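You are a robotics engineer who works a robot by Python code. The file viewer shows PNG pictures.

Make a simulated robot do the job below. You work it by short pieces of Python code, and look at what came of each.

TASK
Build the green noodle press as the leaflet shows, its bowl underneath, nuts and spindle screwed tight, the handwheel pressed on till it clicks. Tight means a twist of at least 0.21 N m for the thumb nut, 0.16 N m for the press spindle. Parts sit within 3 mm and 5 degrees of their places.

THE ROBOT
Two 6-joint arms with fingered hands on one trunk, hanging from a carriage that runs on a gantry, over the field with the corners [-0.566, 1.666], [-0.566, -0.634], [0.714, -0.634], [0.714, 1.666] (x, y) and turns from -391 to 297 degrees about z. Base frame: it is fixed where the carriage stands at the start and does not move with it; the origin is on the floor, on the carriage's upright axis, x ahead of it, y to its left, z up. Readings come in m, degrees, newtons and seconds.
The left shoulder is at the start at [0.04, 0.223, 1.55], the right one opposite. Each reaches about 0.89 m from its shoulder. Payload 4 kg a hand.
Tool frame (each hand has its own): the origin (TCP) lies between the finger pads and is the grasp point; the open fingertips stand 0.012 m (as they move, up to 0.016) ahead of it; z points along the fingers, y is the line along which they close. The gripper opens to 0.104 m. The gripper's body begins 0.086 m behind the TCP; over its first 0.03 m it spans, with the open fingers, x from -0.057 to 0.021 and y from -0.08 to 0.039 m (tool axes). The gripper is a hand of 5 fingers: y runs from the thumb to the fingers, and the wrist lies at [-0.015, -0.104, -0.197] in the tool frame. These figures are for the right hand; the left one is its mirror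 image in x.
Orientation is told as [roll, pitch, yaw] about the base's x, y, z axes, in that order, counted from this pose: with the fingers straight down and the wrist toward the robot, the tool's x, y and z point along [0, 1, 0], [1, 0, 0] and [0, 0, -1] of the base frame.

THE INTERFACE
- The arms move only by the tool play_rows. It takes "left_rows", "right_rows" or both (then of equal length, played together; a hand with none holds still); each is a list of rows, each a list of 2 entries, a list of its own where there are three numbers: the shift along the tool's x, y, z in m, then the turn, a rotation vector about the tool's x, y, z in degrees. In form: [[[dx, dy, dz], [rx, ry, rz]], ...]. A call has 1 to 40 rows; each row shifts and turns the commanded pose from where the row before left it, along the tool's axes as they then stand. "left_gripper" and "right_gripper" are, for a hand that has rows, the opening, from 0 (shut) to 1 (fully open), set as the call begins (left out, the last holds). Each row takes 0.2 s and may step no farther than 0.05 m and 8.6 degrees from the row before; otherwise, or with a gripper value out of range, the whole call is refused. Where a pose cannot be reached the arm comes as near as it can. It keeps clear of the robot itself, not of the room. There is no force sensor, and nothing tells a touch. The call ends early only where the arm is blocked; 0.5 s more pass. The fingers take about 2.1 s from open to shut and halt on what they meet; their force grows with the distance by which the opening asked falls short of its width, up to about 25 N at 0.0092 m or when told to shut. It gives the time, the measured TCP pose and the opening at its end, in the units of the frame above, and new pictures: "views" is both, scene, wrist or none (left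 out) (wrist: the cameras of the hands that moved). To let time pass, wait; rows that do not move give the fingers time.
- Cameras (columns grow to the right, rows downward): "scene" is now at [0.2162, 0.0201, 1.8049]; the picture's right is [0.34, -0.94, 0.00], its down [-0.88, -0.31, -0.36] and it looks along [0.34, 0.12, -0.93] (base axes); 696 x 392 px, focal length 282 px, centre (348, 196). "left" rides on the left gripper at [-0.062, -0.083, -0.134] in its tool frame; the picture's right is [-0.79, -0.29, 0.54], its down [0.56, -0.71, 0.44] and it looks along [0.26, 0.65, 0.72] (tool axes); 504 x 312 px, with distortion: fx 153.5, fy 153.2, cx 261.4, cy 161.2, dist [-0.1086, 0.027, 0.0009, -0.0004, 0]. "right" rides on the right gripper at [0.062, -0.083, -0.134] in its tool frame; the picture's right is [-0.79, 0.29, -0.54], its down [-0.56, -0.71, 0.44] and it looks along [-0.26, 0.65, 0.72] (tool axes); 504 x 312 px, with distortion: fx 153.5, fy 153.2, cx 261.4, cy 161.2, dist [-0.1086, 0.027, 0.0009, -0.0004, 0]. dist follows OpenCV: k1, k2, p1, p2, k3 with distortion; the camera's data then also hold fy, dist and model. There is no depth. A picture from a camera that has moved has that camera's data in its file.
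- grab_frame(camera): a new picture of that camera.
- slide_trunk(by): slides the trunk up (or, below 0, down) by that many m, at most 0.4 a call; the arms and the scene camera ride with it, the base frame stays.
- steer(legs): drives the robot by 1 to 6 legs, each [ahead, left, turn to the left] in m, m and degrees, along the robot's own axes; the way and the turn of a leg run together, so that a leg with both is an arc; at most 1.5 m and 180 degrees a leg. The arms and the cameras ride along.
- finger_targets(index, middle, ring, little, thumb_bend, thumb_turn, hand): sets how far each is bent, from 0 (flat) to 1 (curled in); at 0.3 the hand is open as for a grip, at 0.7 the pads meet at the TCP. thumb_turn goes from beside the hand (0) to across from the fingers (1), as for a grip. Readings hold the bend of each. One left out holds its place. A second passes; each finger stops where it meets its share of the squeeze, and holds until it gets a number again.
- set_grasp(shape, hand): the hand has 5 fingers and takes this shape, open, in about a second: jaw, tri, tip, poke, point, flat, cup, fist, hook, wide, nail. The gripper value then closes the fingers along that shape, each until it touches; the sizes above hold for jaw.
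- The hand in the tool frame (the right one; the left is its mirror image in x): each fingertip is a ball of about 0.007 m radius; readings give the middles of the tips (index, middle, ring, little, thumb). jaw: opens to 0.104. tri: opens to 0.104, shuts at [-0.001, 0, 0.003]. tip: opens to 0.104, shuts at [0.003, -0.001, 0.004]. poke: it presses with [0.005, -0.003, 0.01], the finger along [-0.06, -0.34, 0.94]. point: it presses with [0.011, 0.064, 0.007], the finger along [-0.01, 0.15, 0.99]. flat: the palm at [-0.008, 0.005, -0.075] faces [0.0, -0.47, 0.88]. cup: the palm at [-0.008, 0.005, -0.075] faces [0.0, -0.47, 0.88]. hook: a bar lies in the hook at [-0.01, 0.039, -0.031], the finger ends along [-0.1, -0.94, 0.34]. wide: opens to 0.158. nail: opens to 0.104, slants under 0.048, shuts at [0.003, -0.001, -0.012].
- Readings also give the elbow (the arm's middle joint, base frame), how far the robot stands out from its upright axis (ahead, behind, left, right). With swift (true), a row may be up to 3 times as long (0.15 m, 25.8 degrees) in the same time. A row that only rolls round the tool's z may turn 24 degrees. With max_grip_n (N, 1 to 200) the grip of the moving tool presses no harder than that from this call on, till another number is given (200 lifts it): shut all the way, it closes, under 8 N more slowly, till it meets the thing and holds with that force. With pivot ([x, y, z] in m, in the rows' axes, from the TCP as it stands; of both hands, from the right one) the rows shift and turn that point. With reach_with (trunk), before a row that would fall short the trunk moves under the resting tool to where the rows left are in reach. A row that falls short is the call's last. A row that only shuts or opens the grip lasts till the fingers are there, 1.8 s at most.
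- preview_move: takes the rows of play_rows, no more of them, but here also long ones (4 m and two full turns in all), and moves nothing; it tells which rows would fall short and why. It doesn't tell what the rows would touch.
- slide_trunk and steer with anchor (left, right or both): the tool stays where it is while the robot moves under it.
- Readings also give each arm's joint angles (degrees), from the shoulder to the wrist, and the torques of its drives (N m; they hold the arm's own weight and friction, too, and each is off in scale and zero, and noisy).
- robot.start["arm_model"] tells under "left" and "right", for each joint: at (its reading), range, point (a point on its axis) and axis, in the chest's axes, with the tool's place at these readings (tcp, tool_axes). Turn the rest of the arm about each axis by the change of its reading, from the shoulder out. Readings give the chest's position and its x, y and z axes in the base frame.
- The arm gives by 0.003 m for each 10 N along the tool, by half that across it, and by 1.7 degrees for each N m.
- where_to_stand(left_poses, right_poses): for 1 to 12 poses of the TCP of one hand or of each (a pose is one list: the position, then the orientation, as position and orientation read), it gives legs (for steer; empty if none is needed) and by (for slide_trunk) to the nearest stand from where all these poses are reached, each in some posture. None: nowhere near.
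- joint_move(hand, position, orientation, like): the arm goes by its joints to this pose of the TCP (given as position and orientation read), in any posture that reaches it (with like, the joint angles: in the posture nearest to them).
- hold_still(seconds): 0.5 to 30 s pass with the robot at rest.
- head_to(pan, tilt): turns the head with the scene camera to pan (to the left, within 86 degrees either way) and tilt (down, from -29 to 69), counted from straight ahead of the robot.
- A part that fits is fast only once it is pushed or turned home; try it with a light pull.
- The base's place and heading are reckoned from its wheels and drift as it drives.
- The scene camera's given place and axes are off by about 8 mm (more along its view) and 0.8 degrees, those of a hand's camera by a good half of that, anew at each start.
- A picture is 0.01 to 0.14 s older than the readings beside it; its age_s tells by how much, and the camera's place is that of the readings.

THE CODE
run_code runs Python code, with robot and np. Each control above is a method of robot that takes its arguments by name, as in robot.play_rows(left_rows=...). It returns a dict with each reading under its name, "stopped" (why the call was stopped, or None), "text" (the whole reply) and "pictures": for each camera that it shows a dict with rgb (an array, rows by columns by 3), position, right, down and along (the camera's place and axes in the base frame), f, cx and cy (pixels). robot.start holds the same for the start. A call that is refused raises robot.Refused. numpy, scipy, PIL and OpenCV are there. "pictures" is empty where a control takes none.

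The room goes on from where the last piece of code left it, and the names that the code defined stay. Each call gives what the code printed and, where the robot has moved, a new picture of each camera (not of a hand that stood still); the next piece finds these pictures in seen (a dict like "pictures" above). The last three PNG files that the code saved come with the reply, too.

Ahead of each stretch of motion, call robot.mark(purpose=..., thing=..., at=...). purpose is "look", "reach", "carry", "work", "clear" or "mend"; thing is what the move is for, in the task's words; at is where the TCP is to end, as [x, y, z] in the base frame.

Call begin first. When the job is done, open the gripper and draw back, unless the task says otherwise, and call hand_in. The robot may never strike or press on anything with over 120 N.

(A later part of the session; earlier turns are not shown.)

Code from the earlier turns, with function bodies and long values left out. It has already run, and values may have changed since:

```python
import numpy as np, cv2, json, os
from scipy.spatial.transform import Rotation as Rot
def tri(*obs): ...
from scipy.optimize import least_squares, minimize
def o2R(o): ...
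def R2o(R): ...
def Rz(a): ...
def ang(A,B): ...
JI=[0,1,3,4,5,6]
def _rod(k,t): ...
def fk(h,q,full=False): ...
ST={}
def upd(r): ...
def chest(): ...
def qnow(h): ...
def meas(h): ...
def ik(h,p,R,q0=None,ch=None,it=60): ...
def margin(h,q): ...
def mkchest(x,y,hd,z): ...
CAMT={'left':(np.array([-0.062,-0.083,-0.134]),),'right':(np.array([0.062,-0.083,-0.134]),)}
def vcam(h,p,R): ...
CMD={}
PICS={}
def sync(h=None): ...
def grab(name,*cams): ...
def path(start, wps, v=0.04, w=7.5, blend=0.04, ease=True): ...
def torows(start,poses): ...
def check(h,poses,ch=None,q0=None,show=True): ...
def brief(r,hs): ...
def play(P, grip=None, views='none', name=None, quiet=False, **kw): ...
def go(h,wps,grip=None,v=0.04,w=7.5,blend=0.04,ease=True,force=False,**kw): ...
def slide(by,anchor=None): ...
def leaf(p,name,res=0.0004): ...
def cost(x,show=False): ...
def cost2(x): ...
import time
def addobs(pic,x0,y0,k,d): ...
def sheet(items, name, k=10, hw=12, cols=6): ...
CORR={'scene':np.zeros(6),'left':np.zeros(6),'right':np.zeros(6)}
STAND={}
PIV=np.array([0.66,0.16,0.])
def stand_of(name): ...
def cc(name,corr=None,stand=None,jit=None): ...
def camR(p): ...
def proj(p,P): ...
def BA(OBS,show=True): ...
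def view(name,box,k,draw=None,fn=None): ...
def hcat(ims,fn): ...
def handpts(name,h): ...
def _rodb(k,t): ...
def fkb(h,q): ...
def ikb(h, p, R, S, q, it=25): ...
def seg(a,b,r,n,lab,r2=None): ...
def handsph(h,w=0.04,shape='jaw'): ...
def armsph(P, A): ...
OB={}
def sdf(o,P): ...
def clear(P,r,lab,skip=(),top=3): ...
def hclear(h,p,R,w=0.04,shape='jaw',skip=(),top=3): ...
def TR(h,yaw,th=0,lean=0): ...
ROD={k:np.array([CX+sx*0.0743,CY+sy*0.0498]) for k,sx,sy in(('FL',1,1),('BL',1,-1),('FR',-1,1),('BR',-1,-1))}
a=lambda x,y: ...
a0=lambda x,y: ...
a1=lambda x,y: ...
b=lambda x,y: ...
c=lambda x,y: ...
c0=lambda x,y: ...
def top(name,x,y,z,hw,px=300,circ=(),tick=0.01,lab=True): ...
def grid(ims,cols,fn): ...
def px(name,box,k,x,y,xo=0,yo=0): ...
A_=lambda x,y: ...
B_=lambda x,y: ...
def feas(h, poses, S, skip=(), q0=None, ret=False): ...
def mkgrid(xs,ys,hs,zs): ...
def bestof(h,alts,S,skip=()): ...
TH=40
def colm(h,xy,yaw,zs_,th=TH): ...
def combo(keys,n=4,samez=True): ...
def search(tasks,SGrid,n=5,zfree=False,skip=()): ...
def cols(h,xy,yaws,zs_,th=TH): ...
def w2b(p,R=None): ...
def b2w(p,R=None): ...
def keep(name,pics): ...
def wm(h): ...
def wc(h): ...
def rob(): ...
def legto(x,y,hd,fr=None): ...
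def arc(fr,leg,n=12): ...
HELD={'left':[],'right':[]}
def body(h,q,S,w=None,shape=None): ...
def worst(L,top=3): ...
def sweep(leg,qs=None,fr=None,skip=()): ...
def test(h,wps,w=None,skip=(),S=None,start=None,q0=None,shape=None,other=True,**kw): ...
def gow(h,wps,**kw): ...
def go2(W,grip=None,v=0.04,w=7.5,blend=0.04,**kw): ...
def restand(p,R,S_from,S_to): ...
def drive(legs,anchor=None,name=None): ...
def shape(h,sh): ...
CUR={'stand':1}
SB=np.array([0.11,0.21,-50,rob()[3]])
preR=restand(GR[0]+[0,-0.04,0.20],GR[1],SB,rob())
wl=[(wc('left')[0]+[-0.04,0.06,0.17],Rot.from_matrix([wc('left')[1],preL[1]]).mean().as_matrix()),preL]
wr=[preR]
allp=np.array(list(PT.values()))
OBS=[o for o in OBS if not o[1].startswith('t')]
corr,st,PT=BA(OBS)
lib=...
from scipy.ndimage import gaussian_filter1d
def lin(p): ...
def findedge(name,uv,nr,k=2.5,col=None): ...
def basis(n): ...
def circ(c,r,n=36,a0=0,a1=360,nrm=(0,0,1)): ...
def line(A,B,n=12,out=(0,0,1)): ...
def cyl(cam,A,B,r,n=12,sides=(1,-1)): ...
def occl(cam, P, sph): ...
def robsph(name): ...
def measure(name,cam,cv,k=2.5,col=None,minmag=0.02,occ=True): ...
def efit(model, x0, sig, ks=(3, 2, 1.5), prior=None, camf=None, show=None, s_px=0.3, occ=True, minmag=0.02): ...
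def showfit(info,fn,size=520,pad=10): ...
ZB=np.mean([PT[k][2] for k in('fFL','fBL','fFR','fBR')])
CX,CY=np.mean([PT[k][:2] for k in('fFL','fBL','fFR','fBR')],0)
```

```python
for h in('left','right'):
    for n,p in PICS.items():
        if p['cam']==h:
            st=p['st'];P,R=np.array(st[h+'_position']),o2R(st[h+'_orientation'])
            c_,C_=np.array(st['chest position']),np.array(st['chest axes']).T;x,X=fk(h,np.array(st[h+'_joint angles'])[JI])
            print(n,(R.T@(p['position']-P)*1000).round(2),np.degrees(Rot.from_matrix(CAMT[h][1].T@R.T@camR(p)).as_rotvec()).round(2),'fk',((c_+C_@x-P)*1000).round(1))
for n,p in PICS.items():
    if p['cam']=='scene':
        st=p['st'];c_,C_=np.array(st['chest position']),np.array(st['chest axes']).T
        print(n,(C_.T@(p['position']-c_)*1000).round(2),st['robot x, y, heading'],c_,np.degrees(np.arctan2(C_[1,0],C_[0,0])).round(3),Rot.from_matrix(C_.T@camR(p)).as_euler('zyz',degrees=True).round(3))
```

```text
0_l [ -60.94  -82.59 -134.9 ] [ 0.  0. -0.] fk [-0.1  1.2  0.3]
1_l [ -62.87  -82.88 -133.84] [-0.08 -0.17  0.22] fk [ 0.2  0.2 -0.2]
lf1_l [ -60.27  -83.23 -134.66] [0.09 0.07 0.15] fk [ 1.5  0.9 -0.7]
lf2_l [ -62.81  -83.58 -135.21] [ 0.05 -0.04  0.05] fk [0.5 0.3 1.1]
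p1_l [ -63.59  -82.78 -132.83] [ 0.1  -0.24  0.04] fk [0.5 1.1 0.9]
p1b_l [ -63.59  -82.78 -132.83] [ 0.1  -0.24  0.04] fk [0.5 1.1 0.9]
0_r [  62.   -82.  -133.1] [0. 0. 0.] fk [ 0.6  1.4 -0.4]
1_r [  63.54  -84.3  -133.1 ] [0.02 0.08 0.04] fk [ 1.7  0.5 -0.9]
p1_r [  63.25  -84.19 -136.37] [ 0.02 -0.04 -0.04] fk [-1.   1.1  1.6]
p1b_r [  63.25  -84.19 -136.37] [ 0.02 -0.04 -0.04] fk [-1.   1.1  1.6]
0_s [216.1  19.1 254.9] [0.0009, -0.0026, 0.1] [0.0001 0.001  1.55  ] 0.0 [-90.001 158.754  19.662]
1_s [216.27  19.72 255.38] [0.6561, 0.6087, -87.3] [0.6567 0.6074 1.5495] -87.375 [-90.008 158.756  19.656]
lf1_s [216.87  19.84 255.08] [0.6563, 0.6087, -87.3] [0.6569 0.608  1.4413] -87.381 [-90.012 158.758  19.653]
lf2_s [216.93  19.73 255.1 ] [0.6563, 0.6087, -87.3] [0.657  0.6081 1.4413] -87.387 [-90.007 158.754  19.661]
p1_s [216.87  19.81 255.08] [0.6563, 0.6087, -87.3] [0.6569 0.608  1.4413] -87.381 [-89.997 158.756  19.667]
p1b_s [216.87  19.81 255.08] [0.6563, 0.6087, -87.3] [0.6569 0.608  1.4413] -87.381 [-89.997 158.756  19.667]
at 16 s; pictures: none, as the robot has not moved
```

```python
lib=r'''
from collections import defaultdict
PAR=defaultdict(float);PRI={}   # name -> value ; name -> (mean,sigma)
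def par(n,v,sg): PAR[n]=float(v);PRI[n]=(float(v),float(sg))
MOUNT={}
for h,sg in(('left',-1),('right',1)):
    Rs=[o2R(p['st'][h+'_orientation']).T@camR(p) for p in PICS.values() if p['cam']==h]
    MOUNT[h]=(np.array([sg*0.062,-0.083,-0.134]),Rot.from_matrix(Rs).mean().as_matrix())
def shotof(n): return n[:-2]
POSE={}
def rawpose(shot,cam):
    if (shot,cam) not in POSE:
        any_=[PICS[shot+'_'+c_] for c_ in 'slr' if shot+'_'+c_ in PICS][0];st=any_['st'];p=PICS.get(shot+'_'+cam[0])
        if cam=='scene': POSE[shot,cam]=(np.array(p['position'],float),camR(p))
        else:
            P,R=np.array(st[cam+'_position']),o2R(st[cam+'_orientation'])
            if p is not None:
                R=Rot.from_matrix([R,camR(p)@MOUNT[cam][1].T]).mean().as_matrix();P=(P+p['position']-R@MOUNT[cam][0])/2
            POSE[shot,cam]=(P,R)
        for i in range(6):
            k='j:%s:%s:%d'%(shot,cam,i)
            if k not in PRI: par(k,0,([.0005]*3+[.0005]*3)[i] if cam=='scene' else ([.0008]*3+[.0015]*3)[i])
    return POSE[shot,cam]
def vec(pre,n,V=None): V=V or PAR;return np.array([V[pre+str(i)] for i in range(n)])
def _exp(v):
    t=np.sqrt(v@v);return np.eye(3) if t<1e-12 else _rod(v/t,t)
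def standof(shot): return [PICS[shot+'_'+c_] for c_ in 'slr' if shot+'_'+c_ in PICS][0]['stand']
def pose(shot,cam):
    P,R=rawpose(shot,cam);j=vec('j:%s:%s:'%(shot,cam),6);P=P+j[:3];R=_exp(j[3:])@R
    st=vec('s:%d:'%standof(shot),3);Z=_rod([0,0,1.],st[2]);return Z@(P-PIV)+PIV+[st[0],st[1],0],Z@R
def cc(name):
    p=PICS[name];cam=p['cam'];P,R=pose(shotof(name),cam)
    if cam!='scene': P,R=P+R@MOUNT[cam][0],R@MOUNT[cam][1]
    k=vec('k:%s:'%cam,6);P=P+R@k[:3];R=R@_exp(k[3:]);d=dict(p);d.update(position=P,right=R[:,0],down=R[:,1],along=R[:,2],Rm=R)
    g=1+PAR['f:'+cam];d['f']=p['f']*g;d['fy']=p.get('fy',p['f'])*g;d['name']=name;return d
def campars(name):
    p=PICS[name];rawpose(shotof(name),p['cam'])
    return ['k:%s:%d'%(p['cam'],i) for i in range(6)]+['f:'+p['cam']]+['j:%s:%s:%d'%(shotof(name),p['cam'],i) for i in range(6)]+['s:%d:%d'%(p['stand'],i) for i in range(3)]
class Spy(dict):
    def __init__(s,d): s.d=d;s.used=set()
    def __getitem__(s,k): s.used.add(k);return s.d[k]
    def __bool__(s): return True
FEAT={}   # label -> dict(fn(V,cam)->curve or None, col, sig, hand)
MEAS={}   # (pic,label) -> (uv,nr,ok)
def feat(lab,fn,col=None,sig=0.3,hand=None,minmag=0.02,occ=True,mask=None): FEAT[lab]=dict(fn=fn,col=col,sig=sig,hand=hand,minmag=minmag,occ=occ,mask=mask)
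def curve(lab,cam,V=None):
    F=FEAT[lab];V=V or PAR
    if F['hand']: return F['fn'](V,cam,pose(shotof(cam['name']),F['hand']))
    return F['fn'](V,cam)
def hidden(cam,P,obs):
    o=cam['position'];D=o-P;L=np.linalg.norm(D,axis=1)[:,None];D=D/L;t=np.linspace(0.012,0.36,60)
    X=P[:,None]+D[:,None]*t[None,:,None];hid=np.zeros(len(P),bool)
    for ob in obs: hid|=((sdf(ob,X)<0.0025)&(t[None]<L)).any(1)
    return hid
def remeasure(pics,labs,k):
    for n in pics:
        cam=cc(n);obs=PICS[n].get('obs') or OB
        for lab in labs:
            F=FEAT[lab];cv=curve(lab,cam)
            uv,nr,ok=measure(n,cam,cv,k,F['col'],F['minmag'],F['occ'])
            if F['mask'] is not None: ok&=F['mask'](cam,cv)
            if ok.any(): ok&=~hidden(cam,cv[0],[o for nm,o in obs.items() if nm not in lab.split('.')[0].split('+') and nm not in('table','base','rack','tray','pins','leaf2','leaf3')])
            if ok.sum()>=3: MEAS[n,lab]=(uv,nr,ok)
            else: MEAS.pop((n,lab),None)
def solve(pics,free=None,it=3,c2=4.0):
    # Gauss-Newton over all parameters that the measurements touch (or those that free() admits)
    for _ in range(it):
        blocks=[];names={}
        ok_=lambda k:k in PRI and (free is None or free(k))
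        for n in pics:
            labs=[l for (m,l) in MEAS if m==n]
            if not labs: continue
            cam=cc(n);cp=[k for k in campars(n) if ok_(k)];pc=[]
            for k in cp:
                v=PAR[k];PAR[k]=v+1e-5;pc.append(cc(n));PAR[k]=v
            for l in labs:
                uv,nr,ok=MEAS[n,l];F=FEAT[l];sp=Spy(PAR);P=curve(l,cam,sp)[0][ok];uv,nr=uv[ok],nr[ok]
                res=lambda c_,X:((proj(c_,X)-uv)*nr).sum(1)/F['sig']
                r=res(cam,P);J={}
                for k,c_ in zip(cp,pc): J[k]=(res(c_,P)-r)/1e-5
                gp=[k for k in sp.used if ok_(k)]
                if F['hand']: gp+=[k for k in ['j:%s:%s:%d'%(shotof(n),F['hand'],i) for i in range(6)]+['s:%d:%d'%(PICS[n]['stand'],i) for i in range(3)] if ok_(k)]
                for k in gp:
                    v=PAR[k];PAR[k]=v+1e-5;J[k]=J.get(k,0)+(res(cam,curve(l,cam)[0][ok])-r)/1e-5;PAR[k]=v
                for k in J: names.setdefault(k,len(names))
                blocks.append((n,l,r,J))
        N=len(names);H=np.zeros((N,N));g=np.zeros(N)
        for n,l,r,J in blocks:
            if not J: continue
            w=1/(1+r*r/c2);idx=[names[k] for k in J];A=np.array(list(J.values())).T
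            H[np.ix_(idx,idx)]+=A.T@(A*w[:,None]);g[idx]+=A.T@(w*r)
        for k,i in names.items(): m,sg=PRI[k];H[i,i]+=1/sg**2;g[i]+=(PAR[k]-m)/sg**2
        d=-np.linalg.solve(H,g)
        for k,i in names.items(): PAR[k]+=d[i]
    Cv=np.linalg.inv(H);SD.update({k:np.sqrt(Cv[i,i]) for k,i in names.items()})
    for s_ in list(STAND): STAND[s_]=vec('s:%d:'%s_,3)
    return blocks
SD={}
def fit(pics,labs,free=None,ks=(3,2,1.5),also=(),show=None,rep=True):
    for k in ks:
        remeasure(pics,labs,k);B=solve(list(pics)+list(also),free,it=3)
    if rep:
        for n in pics:
            r=np.concatenate([b[2]*FEAT[b[1]]['sig'] for b in B if b[0]==n]+[np.zeros(0)]);j=vec('j:%s:%s:'%(shotof(n),PICS[n]['cam']),6)
            if len(r): print(n,len(r),'med %.2f'%np.median(np.abs(r)),'jit',(j[:3]*1000).round(1),np.degrees(j[3:]).round(2))
    if show: draw(pics,labs,show)
    return B
def draw(pics,labs,fn,size=520,cols=3,pad=10):
    ims=[]
    for n in pics:
        L=[l for l in labs if (n,l) in MEAS];cam=cc(n)
        if not L: continue
        uv=np.vstack([MEAS[n,l][0][MEAS[n,l][2]] for l in L]);lo=uv.min(0)-pad;hi=uv.max(0)+pad;k=min(12,size/max(hi-lo));M=np.array([[1/k,0,lo[0]],[0,1/k,lo[1]]])
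        t=cv2.warpAffine(cam['rgb'],M,tuple(int(v) for v in (hi-lo)*k),flags=cv2.INTER_CUBIC|cv2.WARP_INVERSE_MAP)
        for l in L:
            u,nr,ok=MEAS[n,l]
            for q in (u[ok]-lo)*k: cv2.circle(t,tuple(int(z) for z in np.round(q*16)),20,(0,255,0),-1,cv2.LINE_AA,4)
            for q,o_ in zip((proj(cam,curve(l,cam)[0])-lo)*k,ok):
                if np.abs(q).max()<5000: cv2.circle(t,tuple(int(z) for z in np.round(q*16)),13,(255,0,255) if o_ else (80,80,255),-1,cv2.LINE_AA,4)
        cv2.putText(t,n,(2,12),0,0.4,(0,255,255),1);ims.append(t)
    grid(ims,min(cols,len(ims)),fn)
def pv(*ks): print(' '.join('%s=%.4f(%.1f)'%(k,PAR[k],SD.get(k,0)*1000) for k in ks))
def keep(name,pics):
    for k,v in pics.items():
        d=dict(v); d['cam']=k; d['st']=dict(ST); d['stand']=CUR['stand']; d['obs']=dict(OB); PICS[name+'_'+k[0]]=d
    for k in('left','right','scene'): POSE.pop((name,k),None)
def shot(name): grab(name,'scene','left','right')
def rectpt(V,pre,u,v,z): 
    c,s_=np.cos(V[pre+'a']),np.sin(V[pre+'a']);return np.array([V[pre+'x']+c*u-s_*v,V[pre+'y']+s_*u+c*v,z])
SGN={'FL':(1,1),'BL':(1,-1),'FR':(-1,1),'BR':(-1,-1)}
def rodxy(k,V=None,z=0): V=V or PAR;return rectpt(V,'c',SGN[k][0]*V['dx'],SGN[k][1]*V['dy'],z)
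def rectfeat(lab,pre,ka,kb,zf,n=10,**kw):
    for nm,(su,sv) in dict(L=(1,0),R=(-1,0),F=(0,1),B=(0,-1)).items():
        def fn(V,cam,su=su,sv=sv):
            a,b=V[ka],V[kb];z=zf(V);e=0.85
            return line(rectpt(V,pre,su*a-sv*a*e,sv*b-su*b*e,z),rectpt(V,pre,su*a+sv*a*e,sv*b+su*b*e,z),n,(su,sv,0))
        feat(lab+'.'+nm,fn,mask=lambda cam,cv:((cam['position']-cv[0])*cv[2]).sum(1)<0,**kw)
'''
open('lib8.py','w').write(lib); exec(lib)
for cam in('scene','left','right'):
    for i in range(6):
        par('k:%s:%d'%(cam,i),0,([.005,.005,.008]+[.009]*3 if cam=='scene' else [.003,.003,.005]+[.006]*3)[i]);PAR['k:%s:%d'%(cam,i)]=CORR[cam][i]
    par('f:'+cam,0,0.002)
for i in range(3): par('s:0:%d'%i,0,0.01)
par('cx',CX+0.001,.01);par('cy',CY,.01);par('ca',0,.02);par('zb',0.757,.01);par('ba',0.1045,.003);par('bb',0.0728,.003);par('dx',0.0745,.002);par('dy',0.05,.002);par('ri',0.0345,.002);par('ro',0.04,.002);par('rr',0.004,.0005)
rectfeat('base','c','ba','bb',lambda V:V['zb'],col=(1,0.4,0.1))
feat('base.ro',lambda V,c:circ([V['cx'],V['cy'],V['zb']],V['ro'],24),(-1,-1,-1));feat('base.ri',lambda V,c:circ([V['cx'],V['cy'],V['zb']],V['ri'],24),(1,1,1))
for k in SGN: feat('rod%s.c'%k,lambda V,c,k=k:cyl(c,rodxy(k,V,0.775),rodxy(k,V,1.0),V['rr'],10),sig=0.5)
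for nm,pre,z,ks_ in(('green','g',0.772,('gFL','gFR','gBL','gBR')),('steel','t',0.770,('sFL','sFR','sBL','sBR'))):
    m=np.mean([PT[k] for k in ks_],0);par(pre+'x',m[0],.01);par(pre+'y',m[1],.01);par(pre+'a',0,.03);par(pre+'z',m[2],.01);par(pre+'A',.095,.003);par(pre+'B',.068,.003);par(pre+'h',.005,.001)
    rectfeat(nm,pre,pre+'A',pre+'B',lambda V,pre=pre:V[pre+'z'],n=8)
    for k,(su,sv) in SGN.items(): feat(nm+'.h'+k,lambda V,c,pre=pre,su=su,sv=sv:circ(rectpt(V,pre,su*V['dx'],sv*V['dy'],V[pre+'z']),V[pre+'h'],8),(1,1,1),sig=0.4)
par('tH',.0215,.002);feat('steel.H',lambda V,c:circ([V['tx'],V['ty'],V['tz']],V['tH'],16),(1,1,1))
par('gH',.0075,.002);par('gZ',PT['gC'][2],.005);feat('green.H',lambda V,c:circ([V['gx'],V['gy'],V['gZ']],V['gH'],12),(1,1,1))
par('Bz',.8175,.01);par('Br',.0095,.001);par('Bh',.0047,.001);par('Yz',.9065,.01);par('Yr',.01,.001);par('Yh',.0047,.001);par('Nz',.761,.01);par('Nh',.004,.001)
for i in '1234':
    for t in 'BYN': par(t+i+'x',PT[t+i][0],.01);par(t+i+'y',PT[t+i][1],.01)
    feat('B%s.c'%i,lambda V,c,i=i:cyl(c,[V['B%sx'%i],V['B%sy'%i],V['Bz']-0.065],[V['B%sx'%i],V['B%sy'%i],V['Bz']-0.005],V['Br'],6),(1,1,1))
    feat('B%s.t'%i,lambda V,c,i=i:circ([V['B%sx'%i],V['B%sy'%i],V['Bz']],V['Br'],16),(1,1,1),mask=lambda cam,cv:((cam['position']-cv[0])*cv[2]).sum(1)<0)
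    feat('Y%s.c'%i,lambda V,c,i=i:cyl(c,[V['Y%sx'%i],V['Y%sy'%i],V['Yz']-0.14],[V['Y%sx'%i],V['Y%sy'%i],V['Yz']-0.005],V['Yr'],8),(-0.5,-1,1))
    feat('Y%s.h'%i,lambda V,c,i=i:circ([V['Y%sx'%i],V['Y%sy'%i],V['Yz']],V['Yh'],8),(1,1,0),sig=0.4)
    feat('N%s.h'%i,lambda V,c,i=i:circ([V['N%sx'%i],V['N%sy'%i],V['Nz']],V['Nh'],8),(1,1,0),sig=0.4)
for k,v in zip('xyzr',[*PT['blk'],0.007]): par('k'+k,v,.01 if k!='r' else .002)
feat('block.h',lambda V,c:circ([V['kx'],V['ky'],V['kz']],V['kr'],10),(1,1,1))
for k,v in zip(('x','y','z','r','i'),(.8055,.1915,.7465,.0295,.0245)): par('O'+k,v,.01 if k in'xyz' else .002)
feat('oring.o',lambda V,c:circ([V['Ox'],V['Oy'],V['Oz']],V['Or'],20),(-0.3,1,0.5),minmag=0.01);feat('oring.i',lambda V,c:circ([V['Ox'],V['Oy'],V['Oz']],V['Oi'],20),(0.3,-1,-0.5),minmag=0.01)
for k,v in zip(('x','y','z','r','i'),(.4565,.0925,.837,.029,.0245)): par('R'+k,v,.01 if k in'xyz' else .002)
feat('barrel.i',lambda V,c:circ([V['Rx'],V['Ry'],V['Rz']],V['Ri'],20),(1,1,1));feat('barrel.o',lambda V,c:circ([V['Rx'],V['Ry'],V['Rz']],V['Rr'],20),(-0.5,-1,-1.5))
for k,v in zip(('x','y','z','r'),(.6245,.009,.751,.029)): par('D'+k,v,.01 if k in'xyz' else .002)
feat('die.o',lambda V,c:circ([V['Dx'],V['Dy'],V['Dz']],V['Dr'],20))
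CAL=['0_s','0_l','0_r','1_s','1_l','1_r','lf1_l','lf2_l','lf2_s','p1b_s','p1b_l','p1b_r']
t0=time.time();B=fit(CAL,list(FEAT),ks=(2.5,2,1.5,1.2));print(time.time()-t0)
for cam in('scene','left','right'): k=vec('k:%s:'%cam,6);print(cam,(k[:3]*1000).round(1),np.degrees(k[3:]).round(2),PAR['f:'+cam])
print(STAND)
pv(*[k for k in PRI if ':' not in k])
draw(['p1b_l','1_l','1_r'],list(FEAT),'a.png',size=700,cols=2)
```

```text
0_s 557 med 0.14 jit [0.1 0.  0.3] [ 0.02 -0.02 -0.  ]
0_l 406 med 0.16 jit [-0.2 -0.3 -0.2] [ 0.04 -0.01 -0.01]
0_r 140 med 0.17 jit [-0.1  0.2  0.1] [-0.05  0.01  0.03]
1_s 527 med 0.13 jit [ 0.   0.  -0.2] [ 0.01  0.   -0.  ]
1_l 314 med 0.13 jit [-0.1  0.3 -0.5] [0.   0.06 0.05]
1_r 286 med 0.11 jit [-0.4  0.2 -0.1] [-0.02 -0.03 -0.02]
lf1_l 18 med 0.08 jit [-0.3 -0.5  0.2] [-0.01  0.01  0.  ]
lf2_l 15 med 0.10 jit [ 0.7 -0.1  0.8] [ 0.   -0.02  0.  ]
lf2_s 483 med 0.12 jit [-0.   0.  -0.1] [0.01 0.01 0.01]
p1b_s 454 med 0.11 jit [ 0.  0. -0.] [0.01 0.01 0.  ]
p1b_l 336 med 0.14 jit [ 0.3  0.2 -0.2] [ 0.   -0.01 -0.07]
p1b_r 312 med 0.20 jit [-0.1 -0.2 -0.2] [0.06 0.02 0.02]
17.238543272018433
scene [ 0.8 -2.5  2.1] [-0.05 -0.37 -0.1 ] -0.0010406562832469904
left [ 0.6 -2.4  6.1] [-0.31  0.3   0.15] -0.0033827814303399664
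right [ 4.7  6.1 -0.8] [-0.64 -0.19  0.08] -0.0002715251488583671
{0: array([-0.0006, -0.0004,  0.0001])}
cx=0.6586(0.7) cy=0.1645(0.8) ca=0.0005(1.5) zb=0.7575(1.5) ba=0.1040(0.3) bb=0.0747(0.2) dx=0.0746(0.2) dy=0.0498(0.1) ri=0.0344(0.1) ro=0.0396(0.1) rr=0.0037(0.1) gx=1.0375(1.0) gy=0.0453(0.9) ga=-0.0005(1.9) gz=0.7758(1.5) gA=0.0945(0.3) gB=0.0677(0.2) gh=0.0047(0.1) tx=1.0366(1.0) ty=0.2147(0.9) ta=0.0022(1.9) tz=0.7722(1.5) tA=0.0938(0.3) tB=0.0676(0.2) th=0.0045(0.1) tH=0.0220(0.1) gH=0.0077(0.1) gZ=0.7938(1.4) Bz=0.8174(1.4) Br=0.0097(0.0) Bh=0.0047(0.0) Yz=0.9080(1.3) Yr=0.0103(0.0) Yh=0.0038(0.1) Nz=0.7620(1.5) Nh=0.0034(0.1) B1x=0.5376(0.7) B1y=0.2681(0.9) Y1x=0.4095(1.0) Y1y=-0.1743(1.1) N1x=0.6597(0.8) N1y=0.2653(0.9) B2x=0.4382(0.8) B2y=0.2436(0.9) Y2x=0.3496(1.1) Y2y=-0.1745(1.1) N2x=0.4869(0.8) N2y=0.2509(0.9) B3x=0.5187(0.9) B3y=-0.1493(1.0) Y3x=0.2895(1.2) Y3y=-0.1745(1.2) N3x=0.3646(0.9) N3y=0.2092(1.0) B4x=0.2032(1.3) B4y=-0.2186(1.3) Y4x=0.2296(1.2) Y4y=-0.1742(1.2) N4x=0.1832(1.3) N4y=-0.0083(1.2) kx=0.4891(0.9) ky=-0.0148(0.9) kz=0.7929(1.4) kr=0.0077(0.1) Ox=0.8051(0.8) Oy=0.1918(0.8) Oz=0.7471(1.5) Or=0.0313(0.1) Oi=0.0219(0.1) Rx=0.4548(0.8) Ry=0.0925(0.9) Rz=0.8381(1.4) Rr=0.0295(0.1) Ri=0.0243(0.1) Dx=0.6235(0.8) Dy=0.0086(0.9) Dz=0.7527(1.5) Dr=0.0272(0.1)
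at 16 s; pictures: a.png
```

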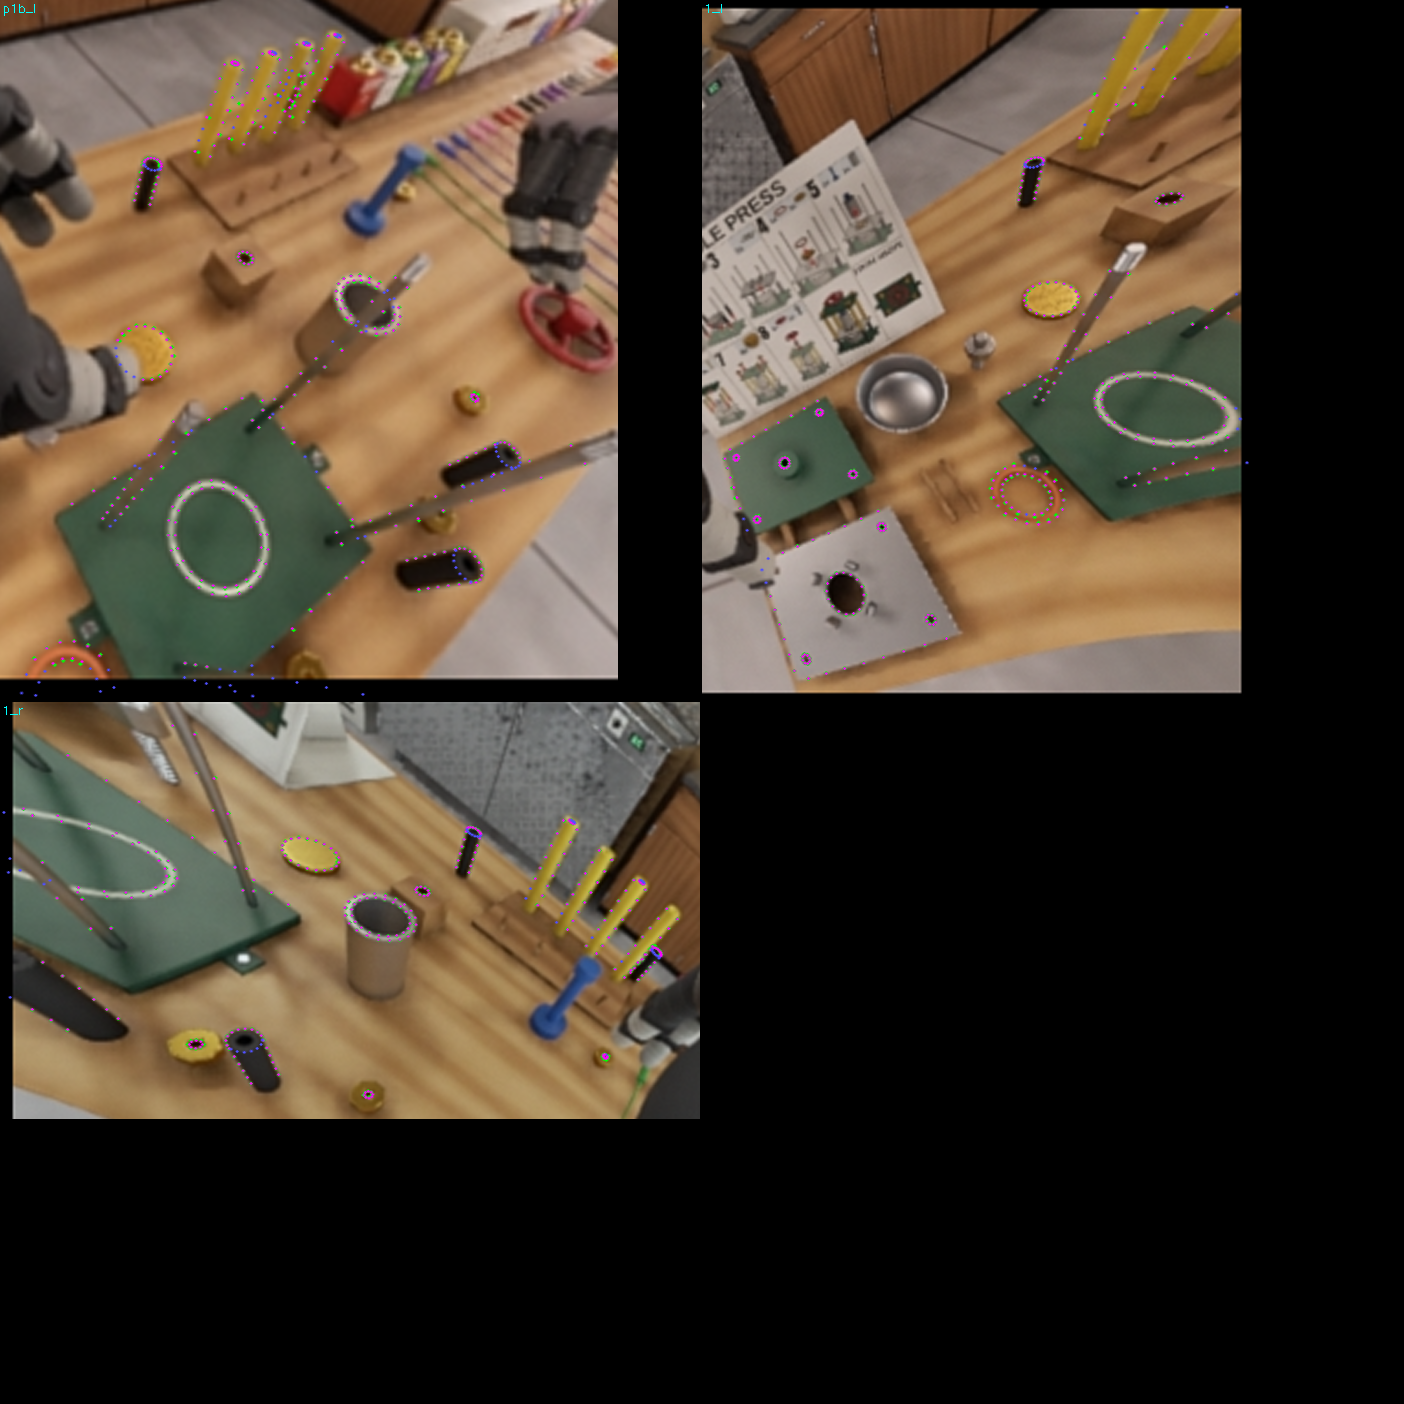

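```python
for k in SGN:
    ob=[(cc(p),u,v) for p,n,u,v in OBS if n=='t'+k]
    if len(ob)>1: print(k,tri(*ob),rodxy(k))
ZT=0.7445;ZR=1.023
def syncOB():
    global ZB,CX,CY,ROD
    ZB=PAR['zb'];CX,CY=PAR['cx'],PAR['cy'];ROD={k:rodxy(k)[:2] for k in SGN}
    OB['table']=('b',[0.1,0.025,ZT-0.04],[1.045,0.29,0.04]);OB['base']=('b',[CX,CY,ZB-0.006],[0.1045,0.075,0.006])
    for k,v in ROD.items(): OB['rod'+k]=('c',v[0],v[1],0.004,ZB,ZR)
    for i in '1234':
        for t,r_ in(('B',.0097),('Y',.0103),('N',.015)):
            if t+i in OB: OB[t+i]=('c',PAR[t+i+'x'],PAR[t+i+'y'],r_,ZT,PAR[t+'z'])
syncOB()
OB['bowl']=('c',.855,.0335,.056,ZT,.791);OB['die']=('c',PAR['Dx'],PAR['Dy'],.028,ZT,.753);OB['oring']=('c',PAR['Ox'],PAR['Oy'],.03,ZT,.75)
OB['barrel']=('c',PAR['Rx'],PAR['Ry'],.0295,ZT,.838);OB['plunger']=('c',.271,-0.001,.024,ZT,.867);OB['wheel']=('c',.172,.2229,.052,ZT,.78)
OB['spindle']=('c',.7465,.0355,.018,ZT,.826);OB['block']=('b',[PAR['kx'],PAR['ky'],.768],[.027,.027,.025])
OB['steel']=('b',[PAR['tx'],PAR['ty'],.768],[.094,.068,.005]);OB['green']=('b',[PAR['gx'],PAR['gy'],.771],[.0945,.068,.005])
OB['tins']=('b',[-0.028,-0.18,0.795],[0.178,0.033,0.045])
leg=legto(*SB[:3]);sweep(leg)
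robot.mark(purpose="reach",thing="black spacers",at=[0.203,-0.258,0.995])
drive([leg]);shot('b0')
```

```text
BL (array([0.7322, 0.1139, 1.0199]), [0.0005, 0.0005]) [0.7333 0.1148 0.    ]
FR (array([0.5825, 0.2144, 1.0211]), [0.0004, 0.0004]) [0.5839 0.2142 0.    ]
BR (array([0.5843, 0.1144, 1.0224]), [0.0005, 0.0005]) [0.584  0.1147 0.    ]
sweep left [(0.0449, 'rodBL', 't4'), (0.0786, 'rodFR', 'elb'), (0.1021, 'rodBR', 't4')]
sweep right [(0.0647, 'Y3', 'f3'), (0.0653, 'Y4', 'f3'), (0.0708, 'leaf3', 'elb')]
left t 19.5 p [ 0.5172 -0.1443  1.0743] o [-39.7  -0.1 -65.9] w 0.0438 | off mm [0. 0. 0.] deg [0. 0. 0.]
right t 19.5 p [ 0.1998 -0.2476  0.9933] o [39.9  0.1  0.9] w 0.0432 | off mm [0. 0. 0.] deg [0. 0. 0.]
robot [0.1114, 0.2181, -51.2] stand 2 []
at 20 s; pictures: scene, right, left
```

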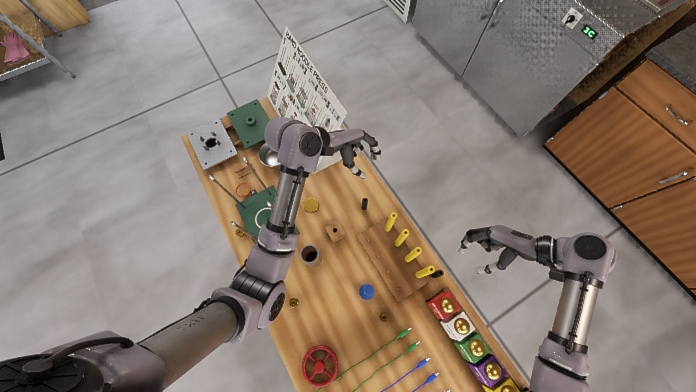

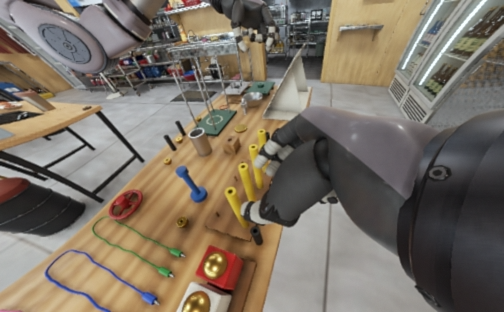

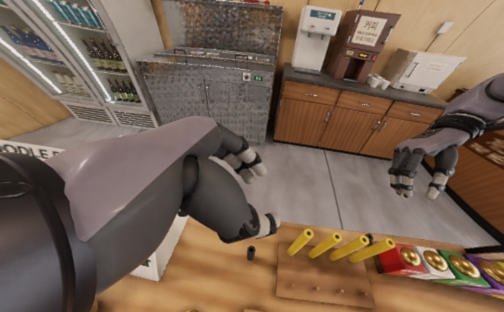

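```python
def newstand(sg=(0.005,0.005,0.005)):
    n=CUR['stand']
    for i in range(3): par('s:%d:%d'%(n,i),STAND[n][i],sg[i])
newstand()
def camrep():
    for cam in('scene','left','right'): k=vec('k:%s:'%cam,6);print(cam,(k[:3]*1000).round(1),np.degrees(k[3:]).round(2),round(PAR['f:'+cam],4),(vec('k:%s:'%cam,6,SD)*1000).round(1))
def srep(): s_=vec('s:%d:'%CUR['stand'],3);print('stand',CUR['stand'],(s_[:2]*1000).round(1),np.degrees(s_[2]).round(3))
P3=lambda n:[n+'_s',n+'_l',n+'_r']
STATIC=list(FEAT)
fit(P3('b0'),STATIC,free=lambda k:k.startswith('s:2') or k.startswith('j:b0'),ks=(4,2.5));srep()
fit(P3('b0'),STATIC,also=CAL,ks=(2,1.3));CAL+=P3('b0');srep();camrep()
pv('cx','cy','zb','B3x','B3y','B4x','B4y','Bz','Y4x','Y4y')
draw(['b0_l','b0_r'],[l for l in STATIC if l[0] in'BY' and l[:2] not in('B1','B2')],'a.png',size=700,cols=2)
```

```text
b0_s 448 med 0.11 jit [-0.4  0.3  1.1] [ 0.01 -0.06  0.  ]
b0_l 115 med 0.10 jit [ 0.4 -0.7  0.3] [-0.07 -0.02  0.03]
b0_r 478 med 0.31 jit [ 0.6 -0.   0.6] [ 0.01  0.06 -0.05]
stand 2 [-0.1  0.4] 0.027
b0_s 445 med 0.10 jit [-0.3  0.3  0.6] [ 0.01 -0.03 -0.  ]
b0_l 112 med 0.08 jit [ 0.2 -0.5  0.2] [-0.06 -0.01  0.03]
b0_r 453 med 0.27 jit [ 0.4 -0.1  0.4] [ 0.02  0.05 -0.04]
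stand 2 [-0.2  0.4] 0.019
scene [ 1.1 -1.9  2.3] [-0.02 -0.39 -0.06] -0.0018 [0.8 1.1 1.5 0.6 0.6 1.1]
left [ 0.6 -2.4  6.2] [-0.29  0.31  0.15] -0.0032 [0.8 1.  0.8 0.9 1.1 1.2]
right [ 4.6  6.2 -0.9] [-0.66 -0.19  0.13] -0.0001 [0.8 1.3 0.8 0.9 1.1 1.2]
cx=0.6585(0.6) cy=0.1646(0.8) zb=0.7572(1.4) B3x=0.5184(0.8) B3y=-0.1494(0.9) B4x=0.2025(1.2) B4y=-0.2184(1.1) Bz=0.8171(1.3) Y4x=0.2291(1.1) Y4y=-0.1743(1.1)
at 20 s; pictures: a.png
```

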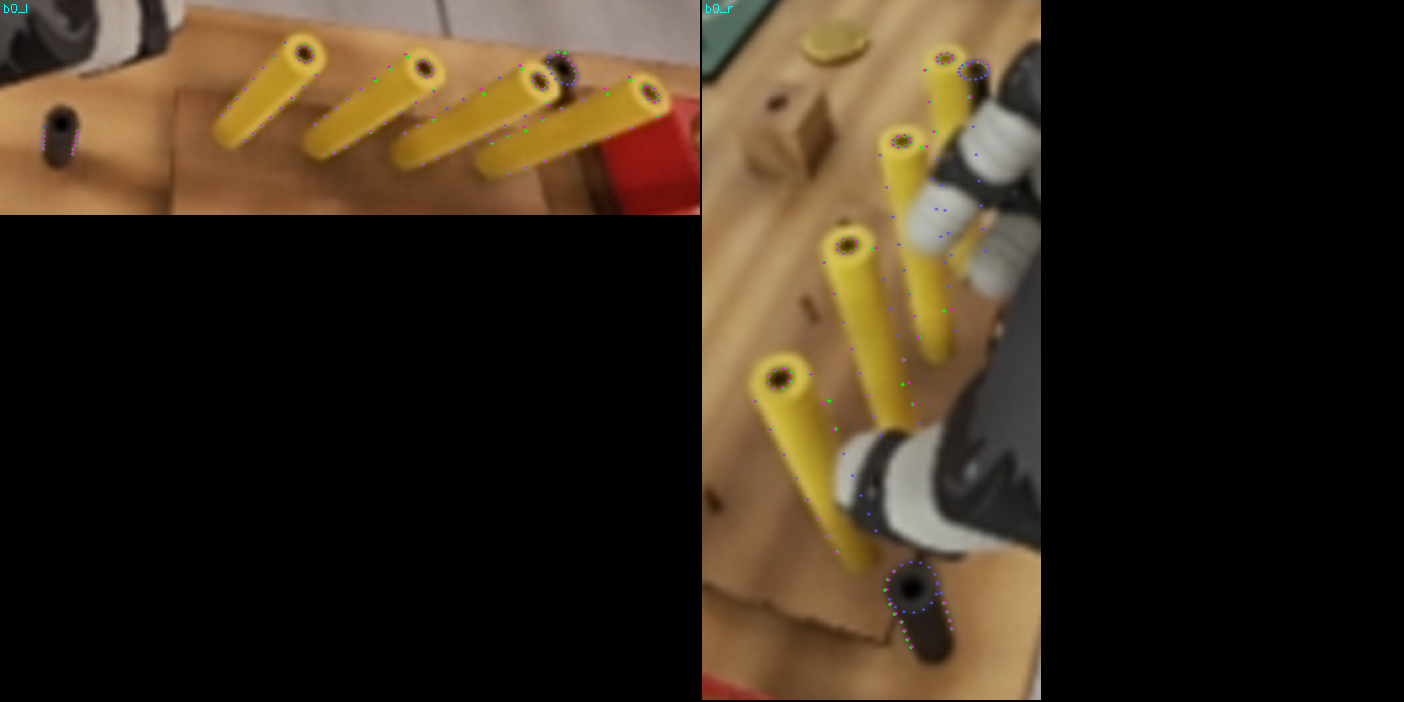

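```python
syncOB()
def sidegrasp(h,xy,z,yaw,th,hoff=0.001):
    R=TR(h,yaw,th);hh=R[:,2].copy();hh[2]=0;hh/=np.linalg.norm(hh);return np.array([xy[0],xy[1],z])-hoff*hh,R
def handsph_patch():
    pass
GL=sidegrasp('left',[PAR['B3x'],PAR['B3y']],ZT+0.047,-65,45);GR=sidegrasp('right',[PAR['B4x'],PAR['B4y']],ZT+0.047,2,TH)
wl=[(GL[0]+[0,0,0.06],GL[1]),GL];wr=[(GR[0]+[0,-0.02,0.06],GR[1]),GR]
test('left',wl,skip=('B3',));test('right',wr,skip=('B4',))
```

```text
left rows 9 err 0.0170 margin 19 jump 25 q5 -47 other 0.275 [ 33.   1.  24.  71. -47. -45.] [(0.0278, 'table', 'f3'), (0.0356, 'rodBR', 'fore'), (0.0511, 'block', 'thb')]
right rows 7 err 0.0000 margin 15 jump 16 q5 -80 other 0.278 [ 33.  10.  21.  61. -80. -72.] [(0.0158, 'tins', 't4'), (0.0159, 'Y4', 't0'), (0.0247, 'table', 'f3')]
at 20 s; pictures: none, as the robot has not moved
```

```python
for dz in(-0.04,-0.06):
    S=rob()+[0,0,0,dz]
    for yaw in(-65,-55):
        GL=sidegrasp('left',[PAR['B3x'],PAR['B3y']],ZT+0.047,yaw,TH);wl=[(GL[0]+[0,0,0.06],GL[1]),GL]
        test('left',wl,skip=('B3',),S=S,start=restand(*wc('left'),rob(),S))
    test('right',wr,skip=('B4',),S=S,start=restand(*wc('right'),rob(),S))
```

```text
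left rows 8 err 0.0000 margin 19 jump 11 q5 -52 other 0.275 [ 22.  -1.  53.  52. -52. -25.] [(0.0241, 'table', 'f3'), (0.0525, 'rodBR', 'fore'), (0.054, 'block', 'thb')]
left rows 8 err 0.0000 margin 18 jump 10 q5 -45 other 0.276 [ 16.  -3.  61.  46. -45. -14.] [(0.0241, 'table', 'f3'), (0.0475, 'rodBR', 'wr'), (0.0536, 'block', 'thb')]
right rows 6 err 0.0000 margin 15 jump 8 q5 -89 other 0.278 [ 19.  12.  55.  62. -89. -54.] [(0.0158, 'tins', 't4'), (0.0159, 'Y4', 't0'), (0.0247, 'table', 'f3')]
left rows 7 err 0.0000 margin 19 jump 10 q5 -55 other 0.275 [ 19.  -2.  60.  49. -55. -20.] [(0.0241, 'table', 'f3'), (0.054, 'block', 'thb'), (0.056, 'rodBR', 'fore')]
left rows 7 err 0.0000 margin 18 jump 9 q5 -48 other 0.277 [ 14.  -4.  67.  42. -48. -10.] [(0.0241, 'table', 'f3'), (0.0478, 'rodBR', 'wr'), (0.0536, 'block', 'thb')]
right rows 5 err 0.0000 margin 15 jump 8 q5 -91 other 0.278 [ 16.  12.  63.  63. -91. -50.] [(0.0145, 'leaf3', 'elb'), (0.0158, 'tins', 't4'), (0.0159, 'Y4', 't0')]
at 20 s; pictures: none, as the robot has not moved
```

```python
GL=sidegrasp('left',[PAR['B3x'],PAR['B3y']],ZT+0.047,-65,TH);wl=[(GL[0]+[0,0,0.06],GL[1]),GL]
robot.mark(purpose="reach",thing="black spacers",at=[float(v) for v in GR[0]])
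slide(-0.04)
go2({'left':wl,'right':wr},v=0.03);shot('b1')
print(ST['chest position'])
fit(P3('b1'),STATIC,also=CAL,ks=(2,1.3));camrep()
for h,G,k in(('left',GL,'B3'),('right',GR,'B4')):
    p,R=pose('b1',h);print(h,'hand-target',((p-sidegrasp(h,[PAR[k+'x'],PAR[k+'y']],G[0][2],R2o(G[1])[2],TH)[0])*1000).round(1))
hcat([view('b1_l',(200,120,320,260),5,handpts('b1_l','left')[:1]),view('b1_r',(200,120,320,260),5,handpts('b1_r','right')[:1])],'a.png')
```

```text
left t 20.6 p [ 0.5176 -0.1456  1.0327] o [-39.7  -0.2 -65.9] w 0.0438 | off mm [0. 0. 0.] deg [0. 0. 0.]
right t 20.6 p [ 0.1998 -0.2486  0.9532] o [39.9  0.1  0.9] w 0.0432 | off mm [0. 0. 0.] deg [0. 0. 0.]
chest [0.1121, 0.22, 1.4021]
left t 23.1 p [ 0.5184 -0.1468  0.7927] o [-40.    0.  -65.2] w 0.0438 | off mm [-1.   2.5  1.2] deg [ 0.   -0.   -0.18]
right t 23.1 p [ 0.2034 -0.2164  0.791 ] o [40.4  0.1  1.8] w 0.0432 | off mm [ 0.8  3.3 -0.5] deg [ 0.4   0.11 -0.18]
[0.1121, 0.2201, 1.4021]
b1_s 464 med 0.09 jit [-0.2  0.1  0.7] [ 0.02 -0.02 -0.  ]
b1_l 61 med 0.11 jit [ 0.8 -0.4 -0.1] [-0.04 -0.08 -0.05]
b1_r 211 med 0.25 jit [-0.9  0.5  0.4] [ 0.11  0.05 -0.06]
scene [ 0.9 -1.9  2.3] [-0.02 -0.41 -0.04] -0.0024 [0.7 1.  1.4 0.5 0.6 1. ]
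left [ 0.2 -2.1  6.3] [-0.28  0.32  0.2 ] -0.0031 [0.8 1.  0.7 0.9 1.1 1.1]
right [ 4.2  6.5 -1.1] [-0.67 -0.2   0.19] 0.0002 [0.8 1.2 0.7 0.8 1.  1.1]
left hand-target [-1.   1.5  0.4]
right hand-target [0.3 2.4 0.5]
at 23 s; pictures: scene, right, left, a.png
```

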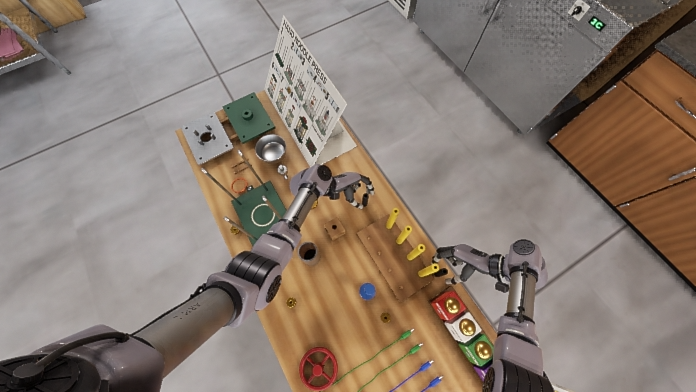

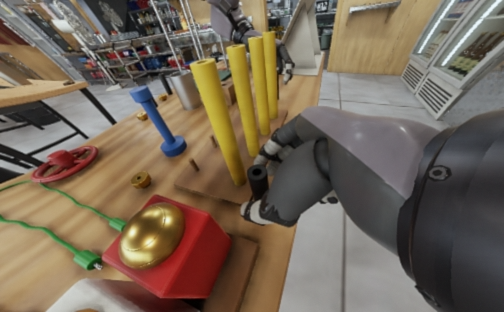

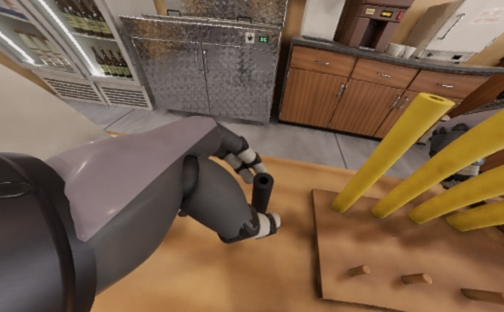

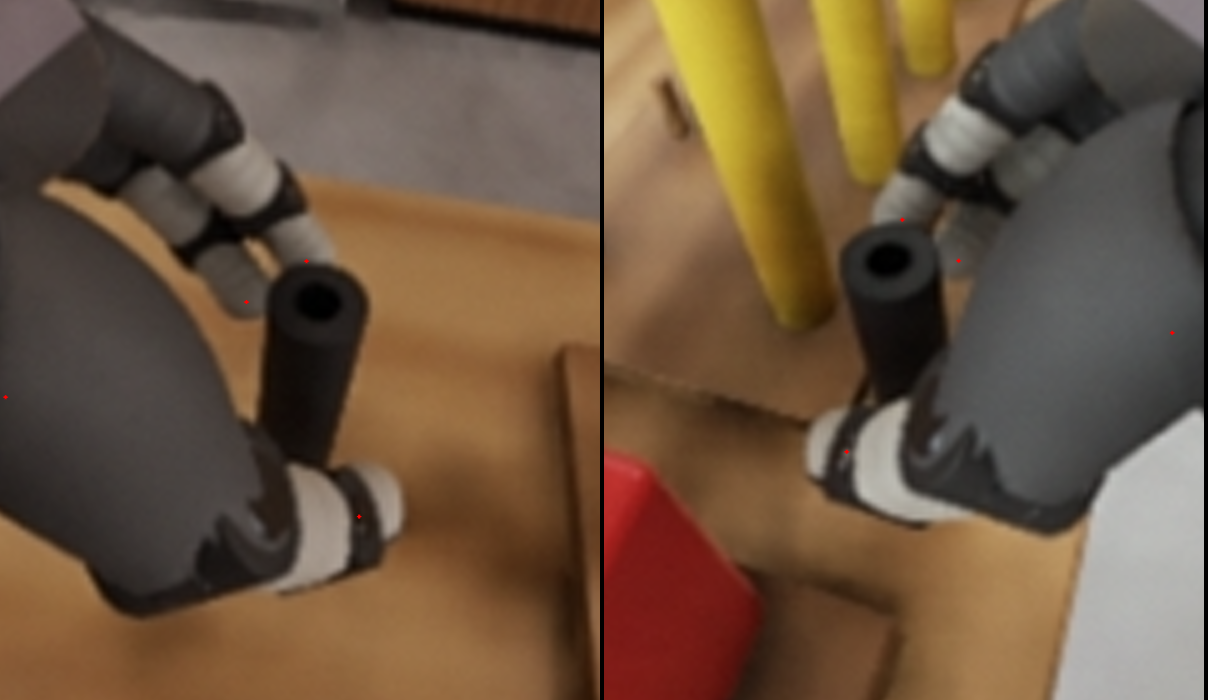

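```python
def shifted(h,d,dR=None):
    p,R=CMD[h];Z=_rod([0,0,1.],-STAND[CUR['stand']][2]) if CUR['stand'] in STAND else np.eye(3)
    return p+Z@np.array(d,float),(R if dR is None else Z@dR@Z.T@R)
def fing(h): print(h,'w',ST[h+'_grip_width'],'bend',ST[h+'_bend'],'tips',(np.array(ST[h+'_fingertips'])[[0,1,4]]*1000).round(1).tolist())
robot.mark(purpose="reach",thing="black spacers",at=[float(v) for v in GR[0]])
play({'left':[shifted('left',[0.001,-0.0015,0])]*5,'right':[shifted('right',[-0.0003,-0.0024,0])]*5},grip=0,max_grip_n=10)
fing('left');fing('right');shot('b2')
hcat([view('b2_l',(200,120,320,260),5,handpts('b2_l','left')[:1]),view('b2_r',(200,120,320,260),5,handpts('b2_r','right')[:1])],'a.png')
```

```text
left t 24.5 p [ 0.5182 -0.149   0.7912] o [-40.    0.1 -65.1] w 0.0094 | off mm [-2.2  1.8 -0.3] deg [ 0.09  0.04 -0.08]
right t 24.5 p [ 0.2032 -0.2224  0.7918] o [40.4  0.1  1.7] w 0.012 | off mm [ 0.9 -0.3  0.3] deg [ 0.4   0.11 -0.28]
left w 0.0094 bend [0.66, 0.66, 0.95, 0.96, 0.64, 1.0] tips [[-5.7, 9.6, 5.3], [10.0, 12.4, 4.5], [-0.1, -18.1, 3.7]]
right w 0.012 bend [0.65, 0.67, 0.95, 0.96, 0.63, 1.0] tips [[6.1, 11.7, 5.0], [-11.0, 11.0, 3.8], [-0.2, -19.6, 3.2]]
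at 24 s; pictures: scene, right, left, a.png
```

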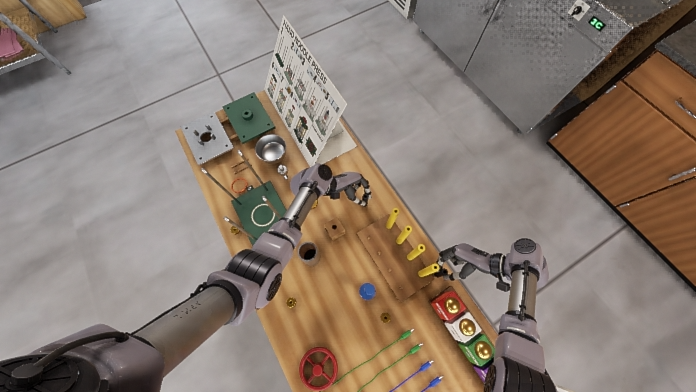

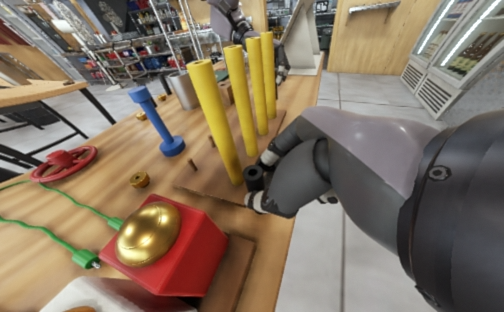

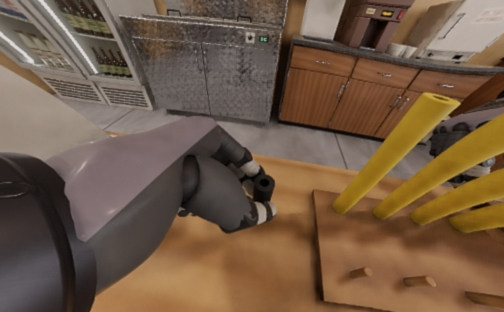

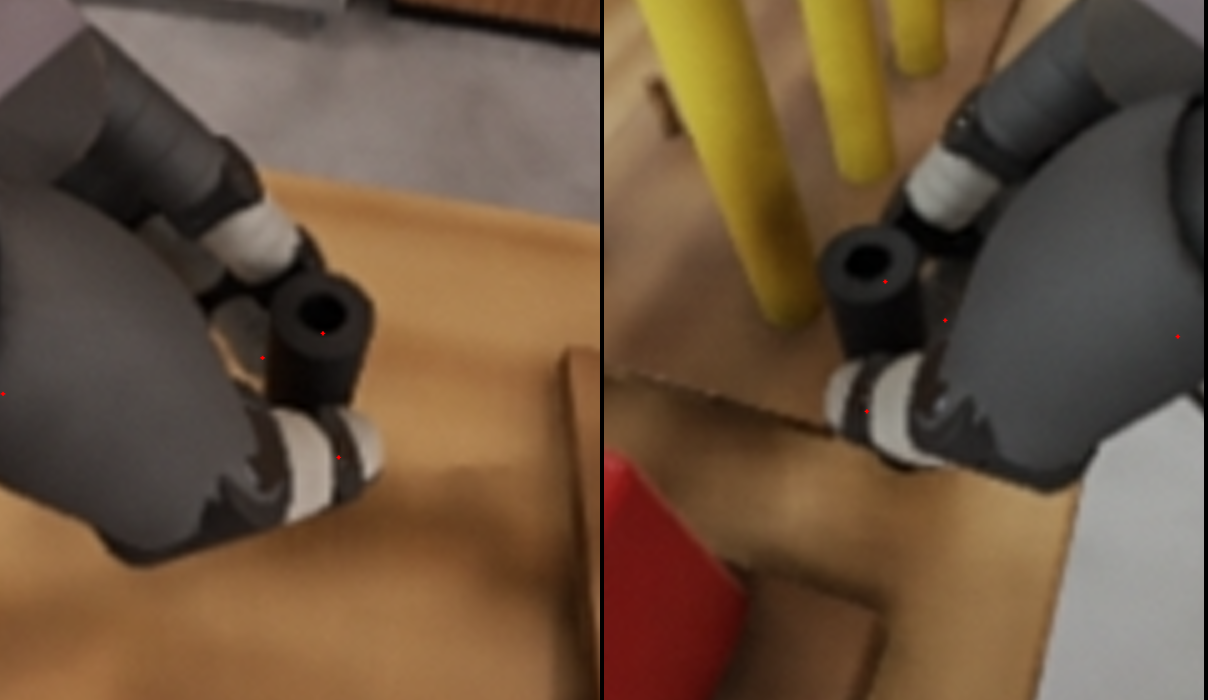

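```python
def hold_cyl(h,p,R,top,L,r,n=6):
    HELD[h]=[(R.T@(np.array(top)-[0,0,r+(L-2*r)*t]-p),r) for t in np.linspace(0,1,n)]
for h,k in(('left','B3'),('right','B4')):
    OB.pop(k);hold_cyl(h,*wm(h),[PAR[k+'x'],PAR[k+'y'],PAR['Bz']],0.073,0.0097)
STATIC=[l for l in STATIC if l[:2] not in('B3','B4')]
def rrel(a,l,z,S=None):
    S=rob() if S is None else S;d=Rz(S[2])@[a,l,0];return np.array([S[0]+d[0],S[1]+d[1],z])
hd=rob()[2]
pl,Rl=wc('left');pr,Rr=wc('right')
wl=[(pl+[0,0,0.2],Rl),(rrel(0.50,0.04,1.11),TR('left',hd-25,TH))]
wr=[(pr+[0,-0.004,0.05],Rr),(pr+[0,-0.02,0.2],Rr),(rrel(0.47,-0.17,1.11),TR('right',hd+25,TH))]
test('left',wl);test('right',wr)
```

```text
left rows 10 err 0.0000 margin 10 jump 11 q5 -54 other 0.274 [  21.  -13.  112.   34. -103.    8.] [(0.0183, 'table', 'held'), (0.0556, 'rodBR', 'fore'), (0.0644, 'rack', 'held')]
right rows 10 err 0.0000 margin 13 jump 11 q5 -91 other 0.276 [ 15.  20. 119.  65. -93.  18.] [(0.0186, 'table', 'held'), (0.0194, 'rack', 'held'), (0.0255, 'Y4', 't0')]
at 24 s; pictures: none, as the robot has not moved
```

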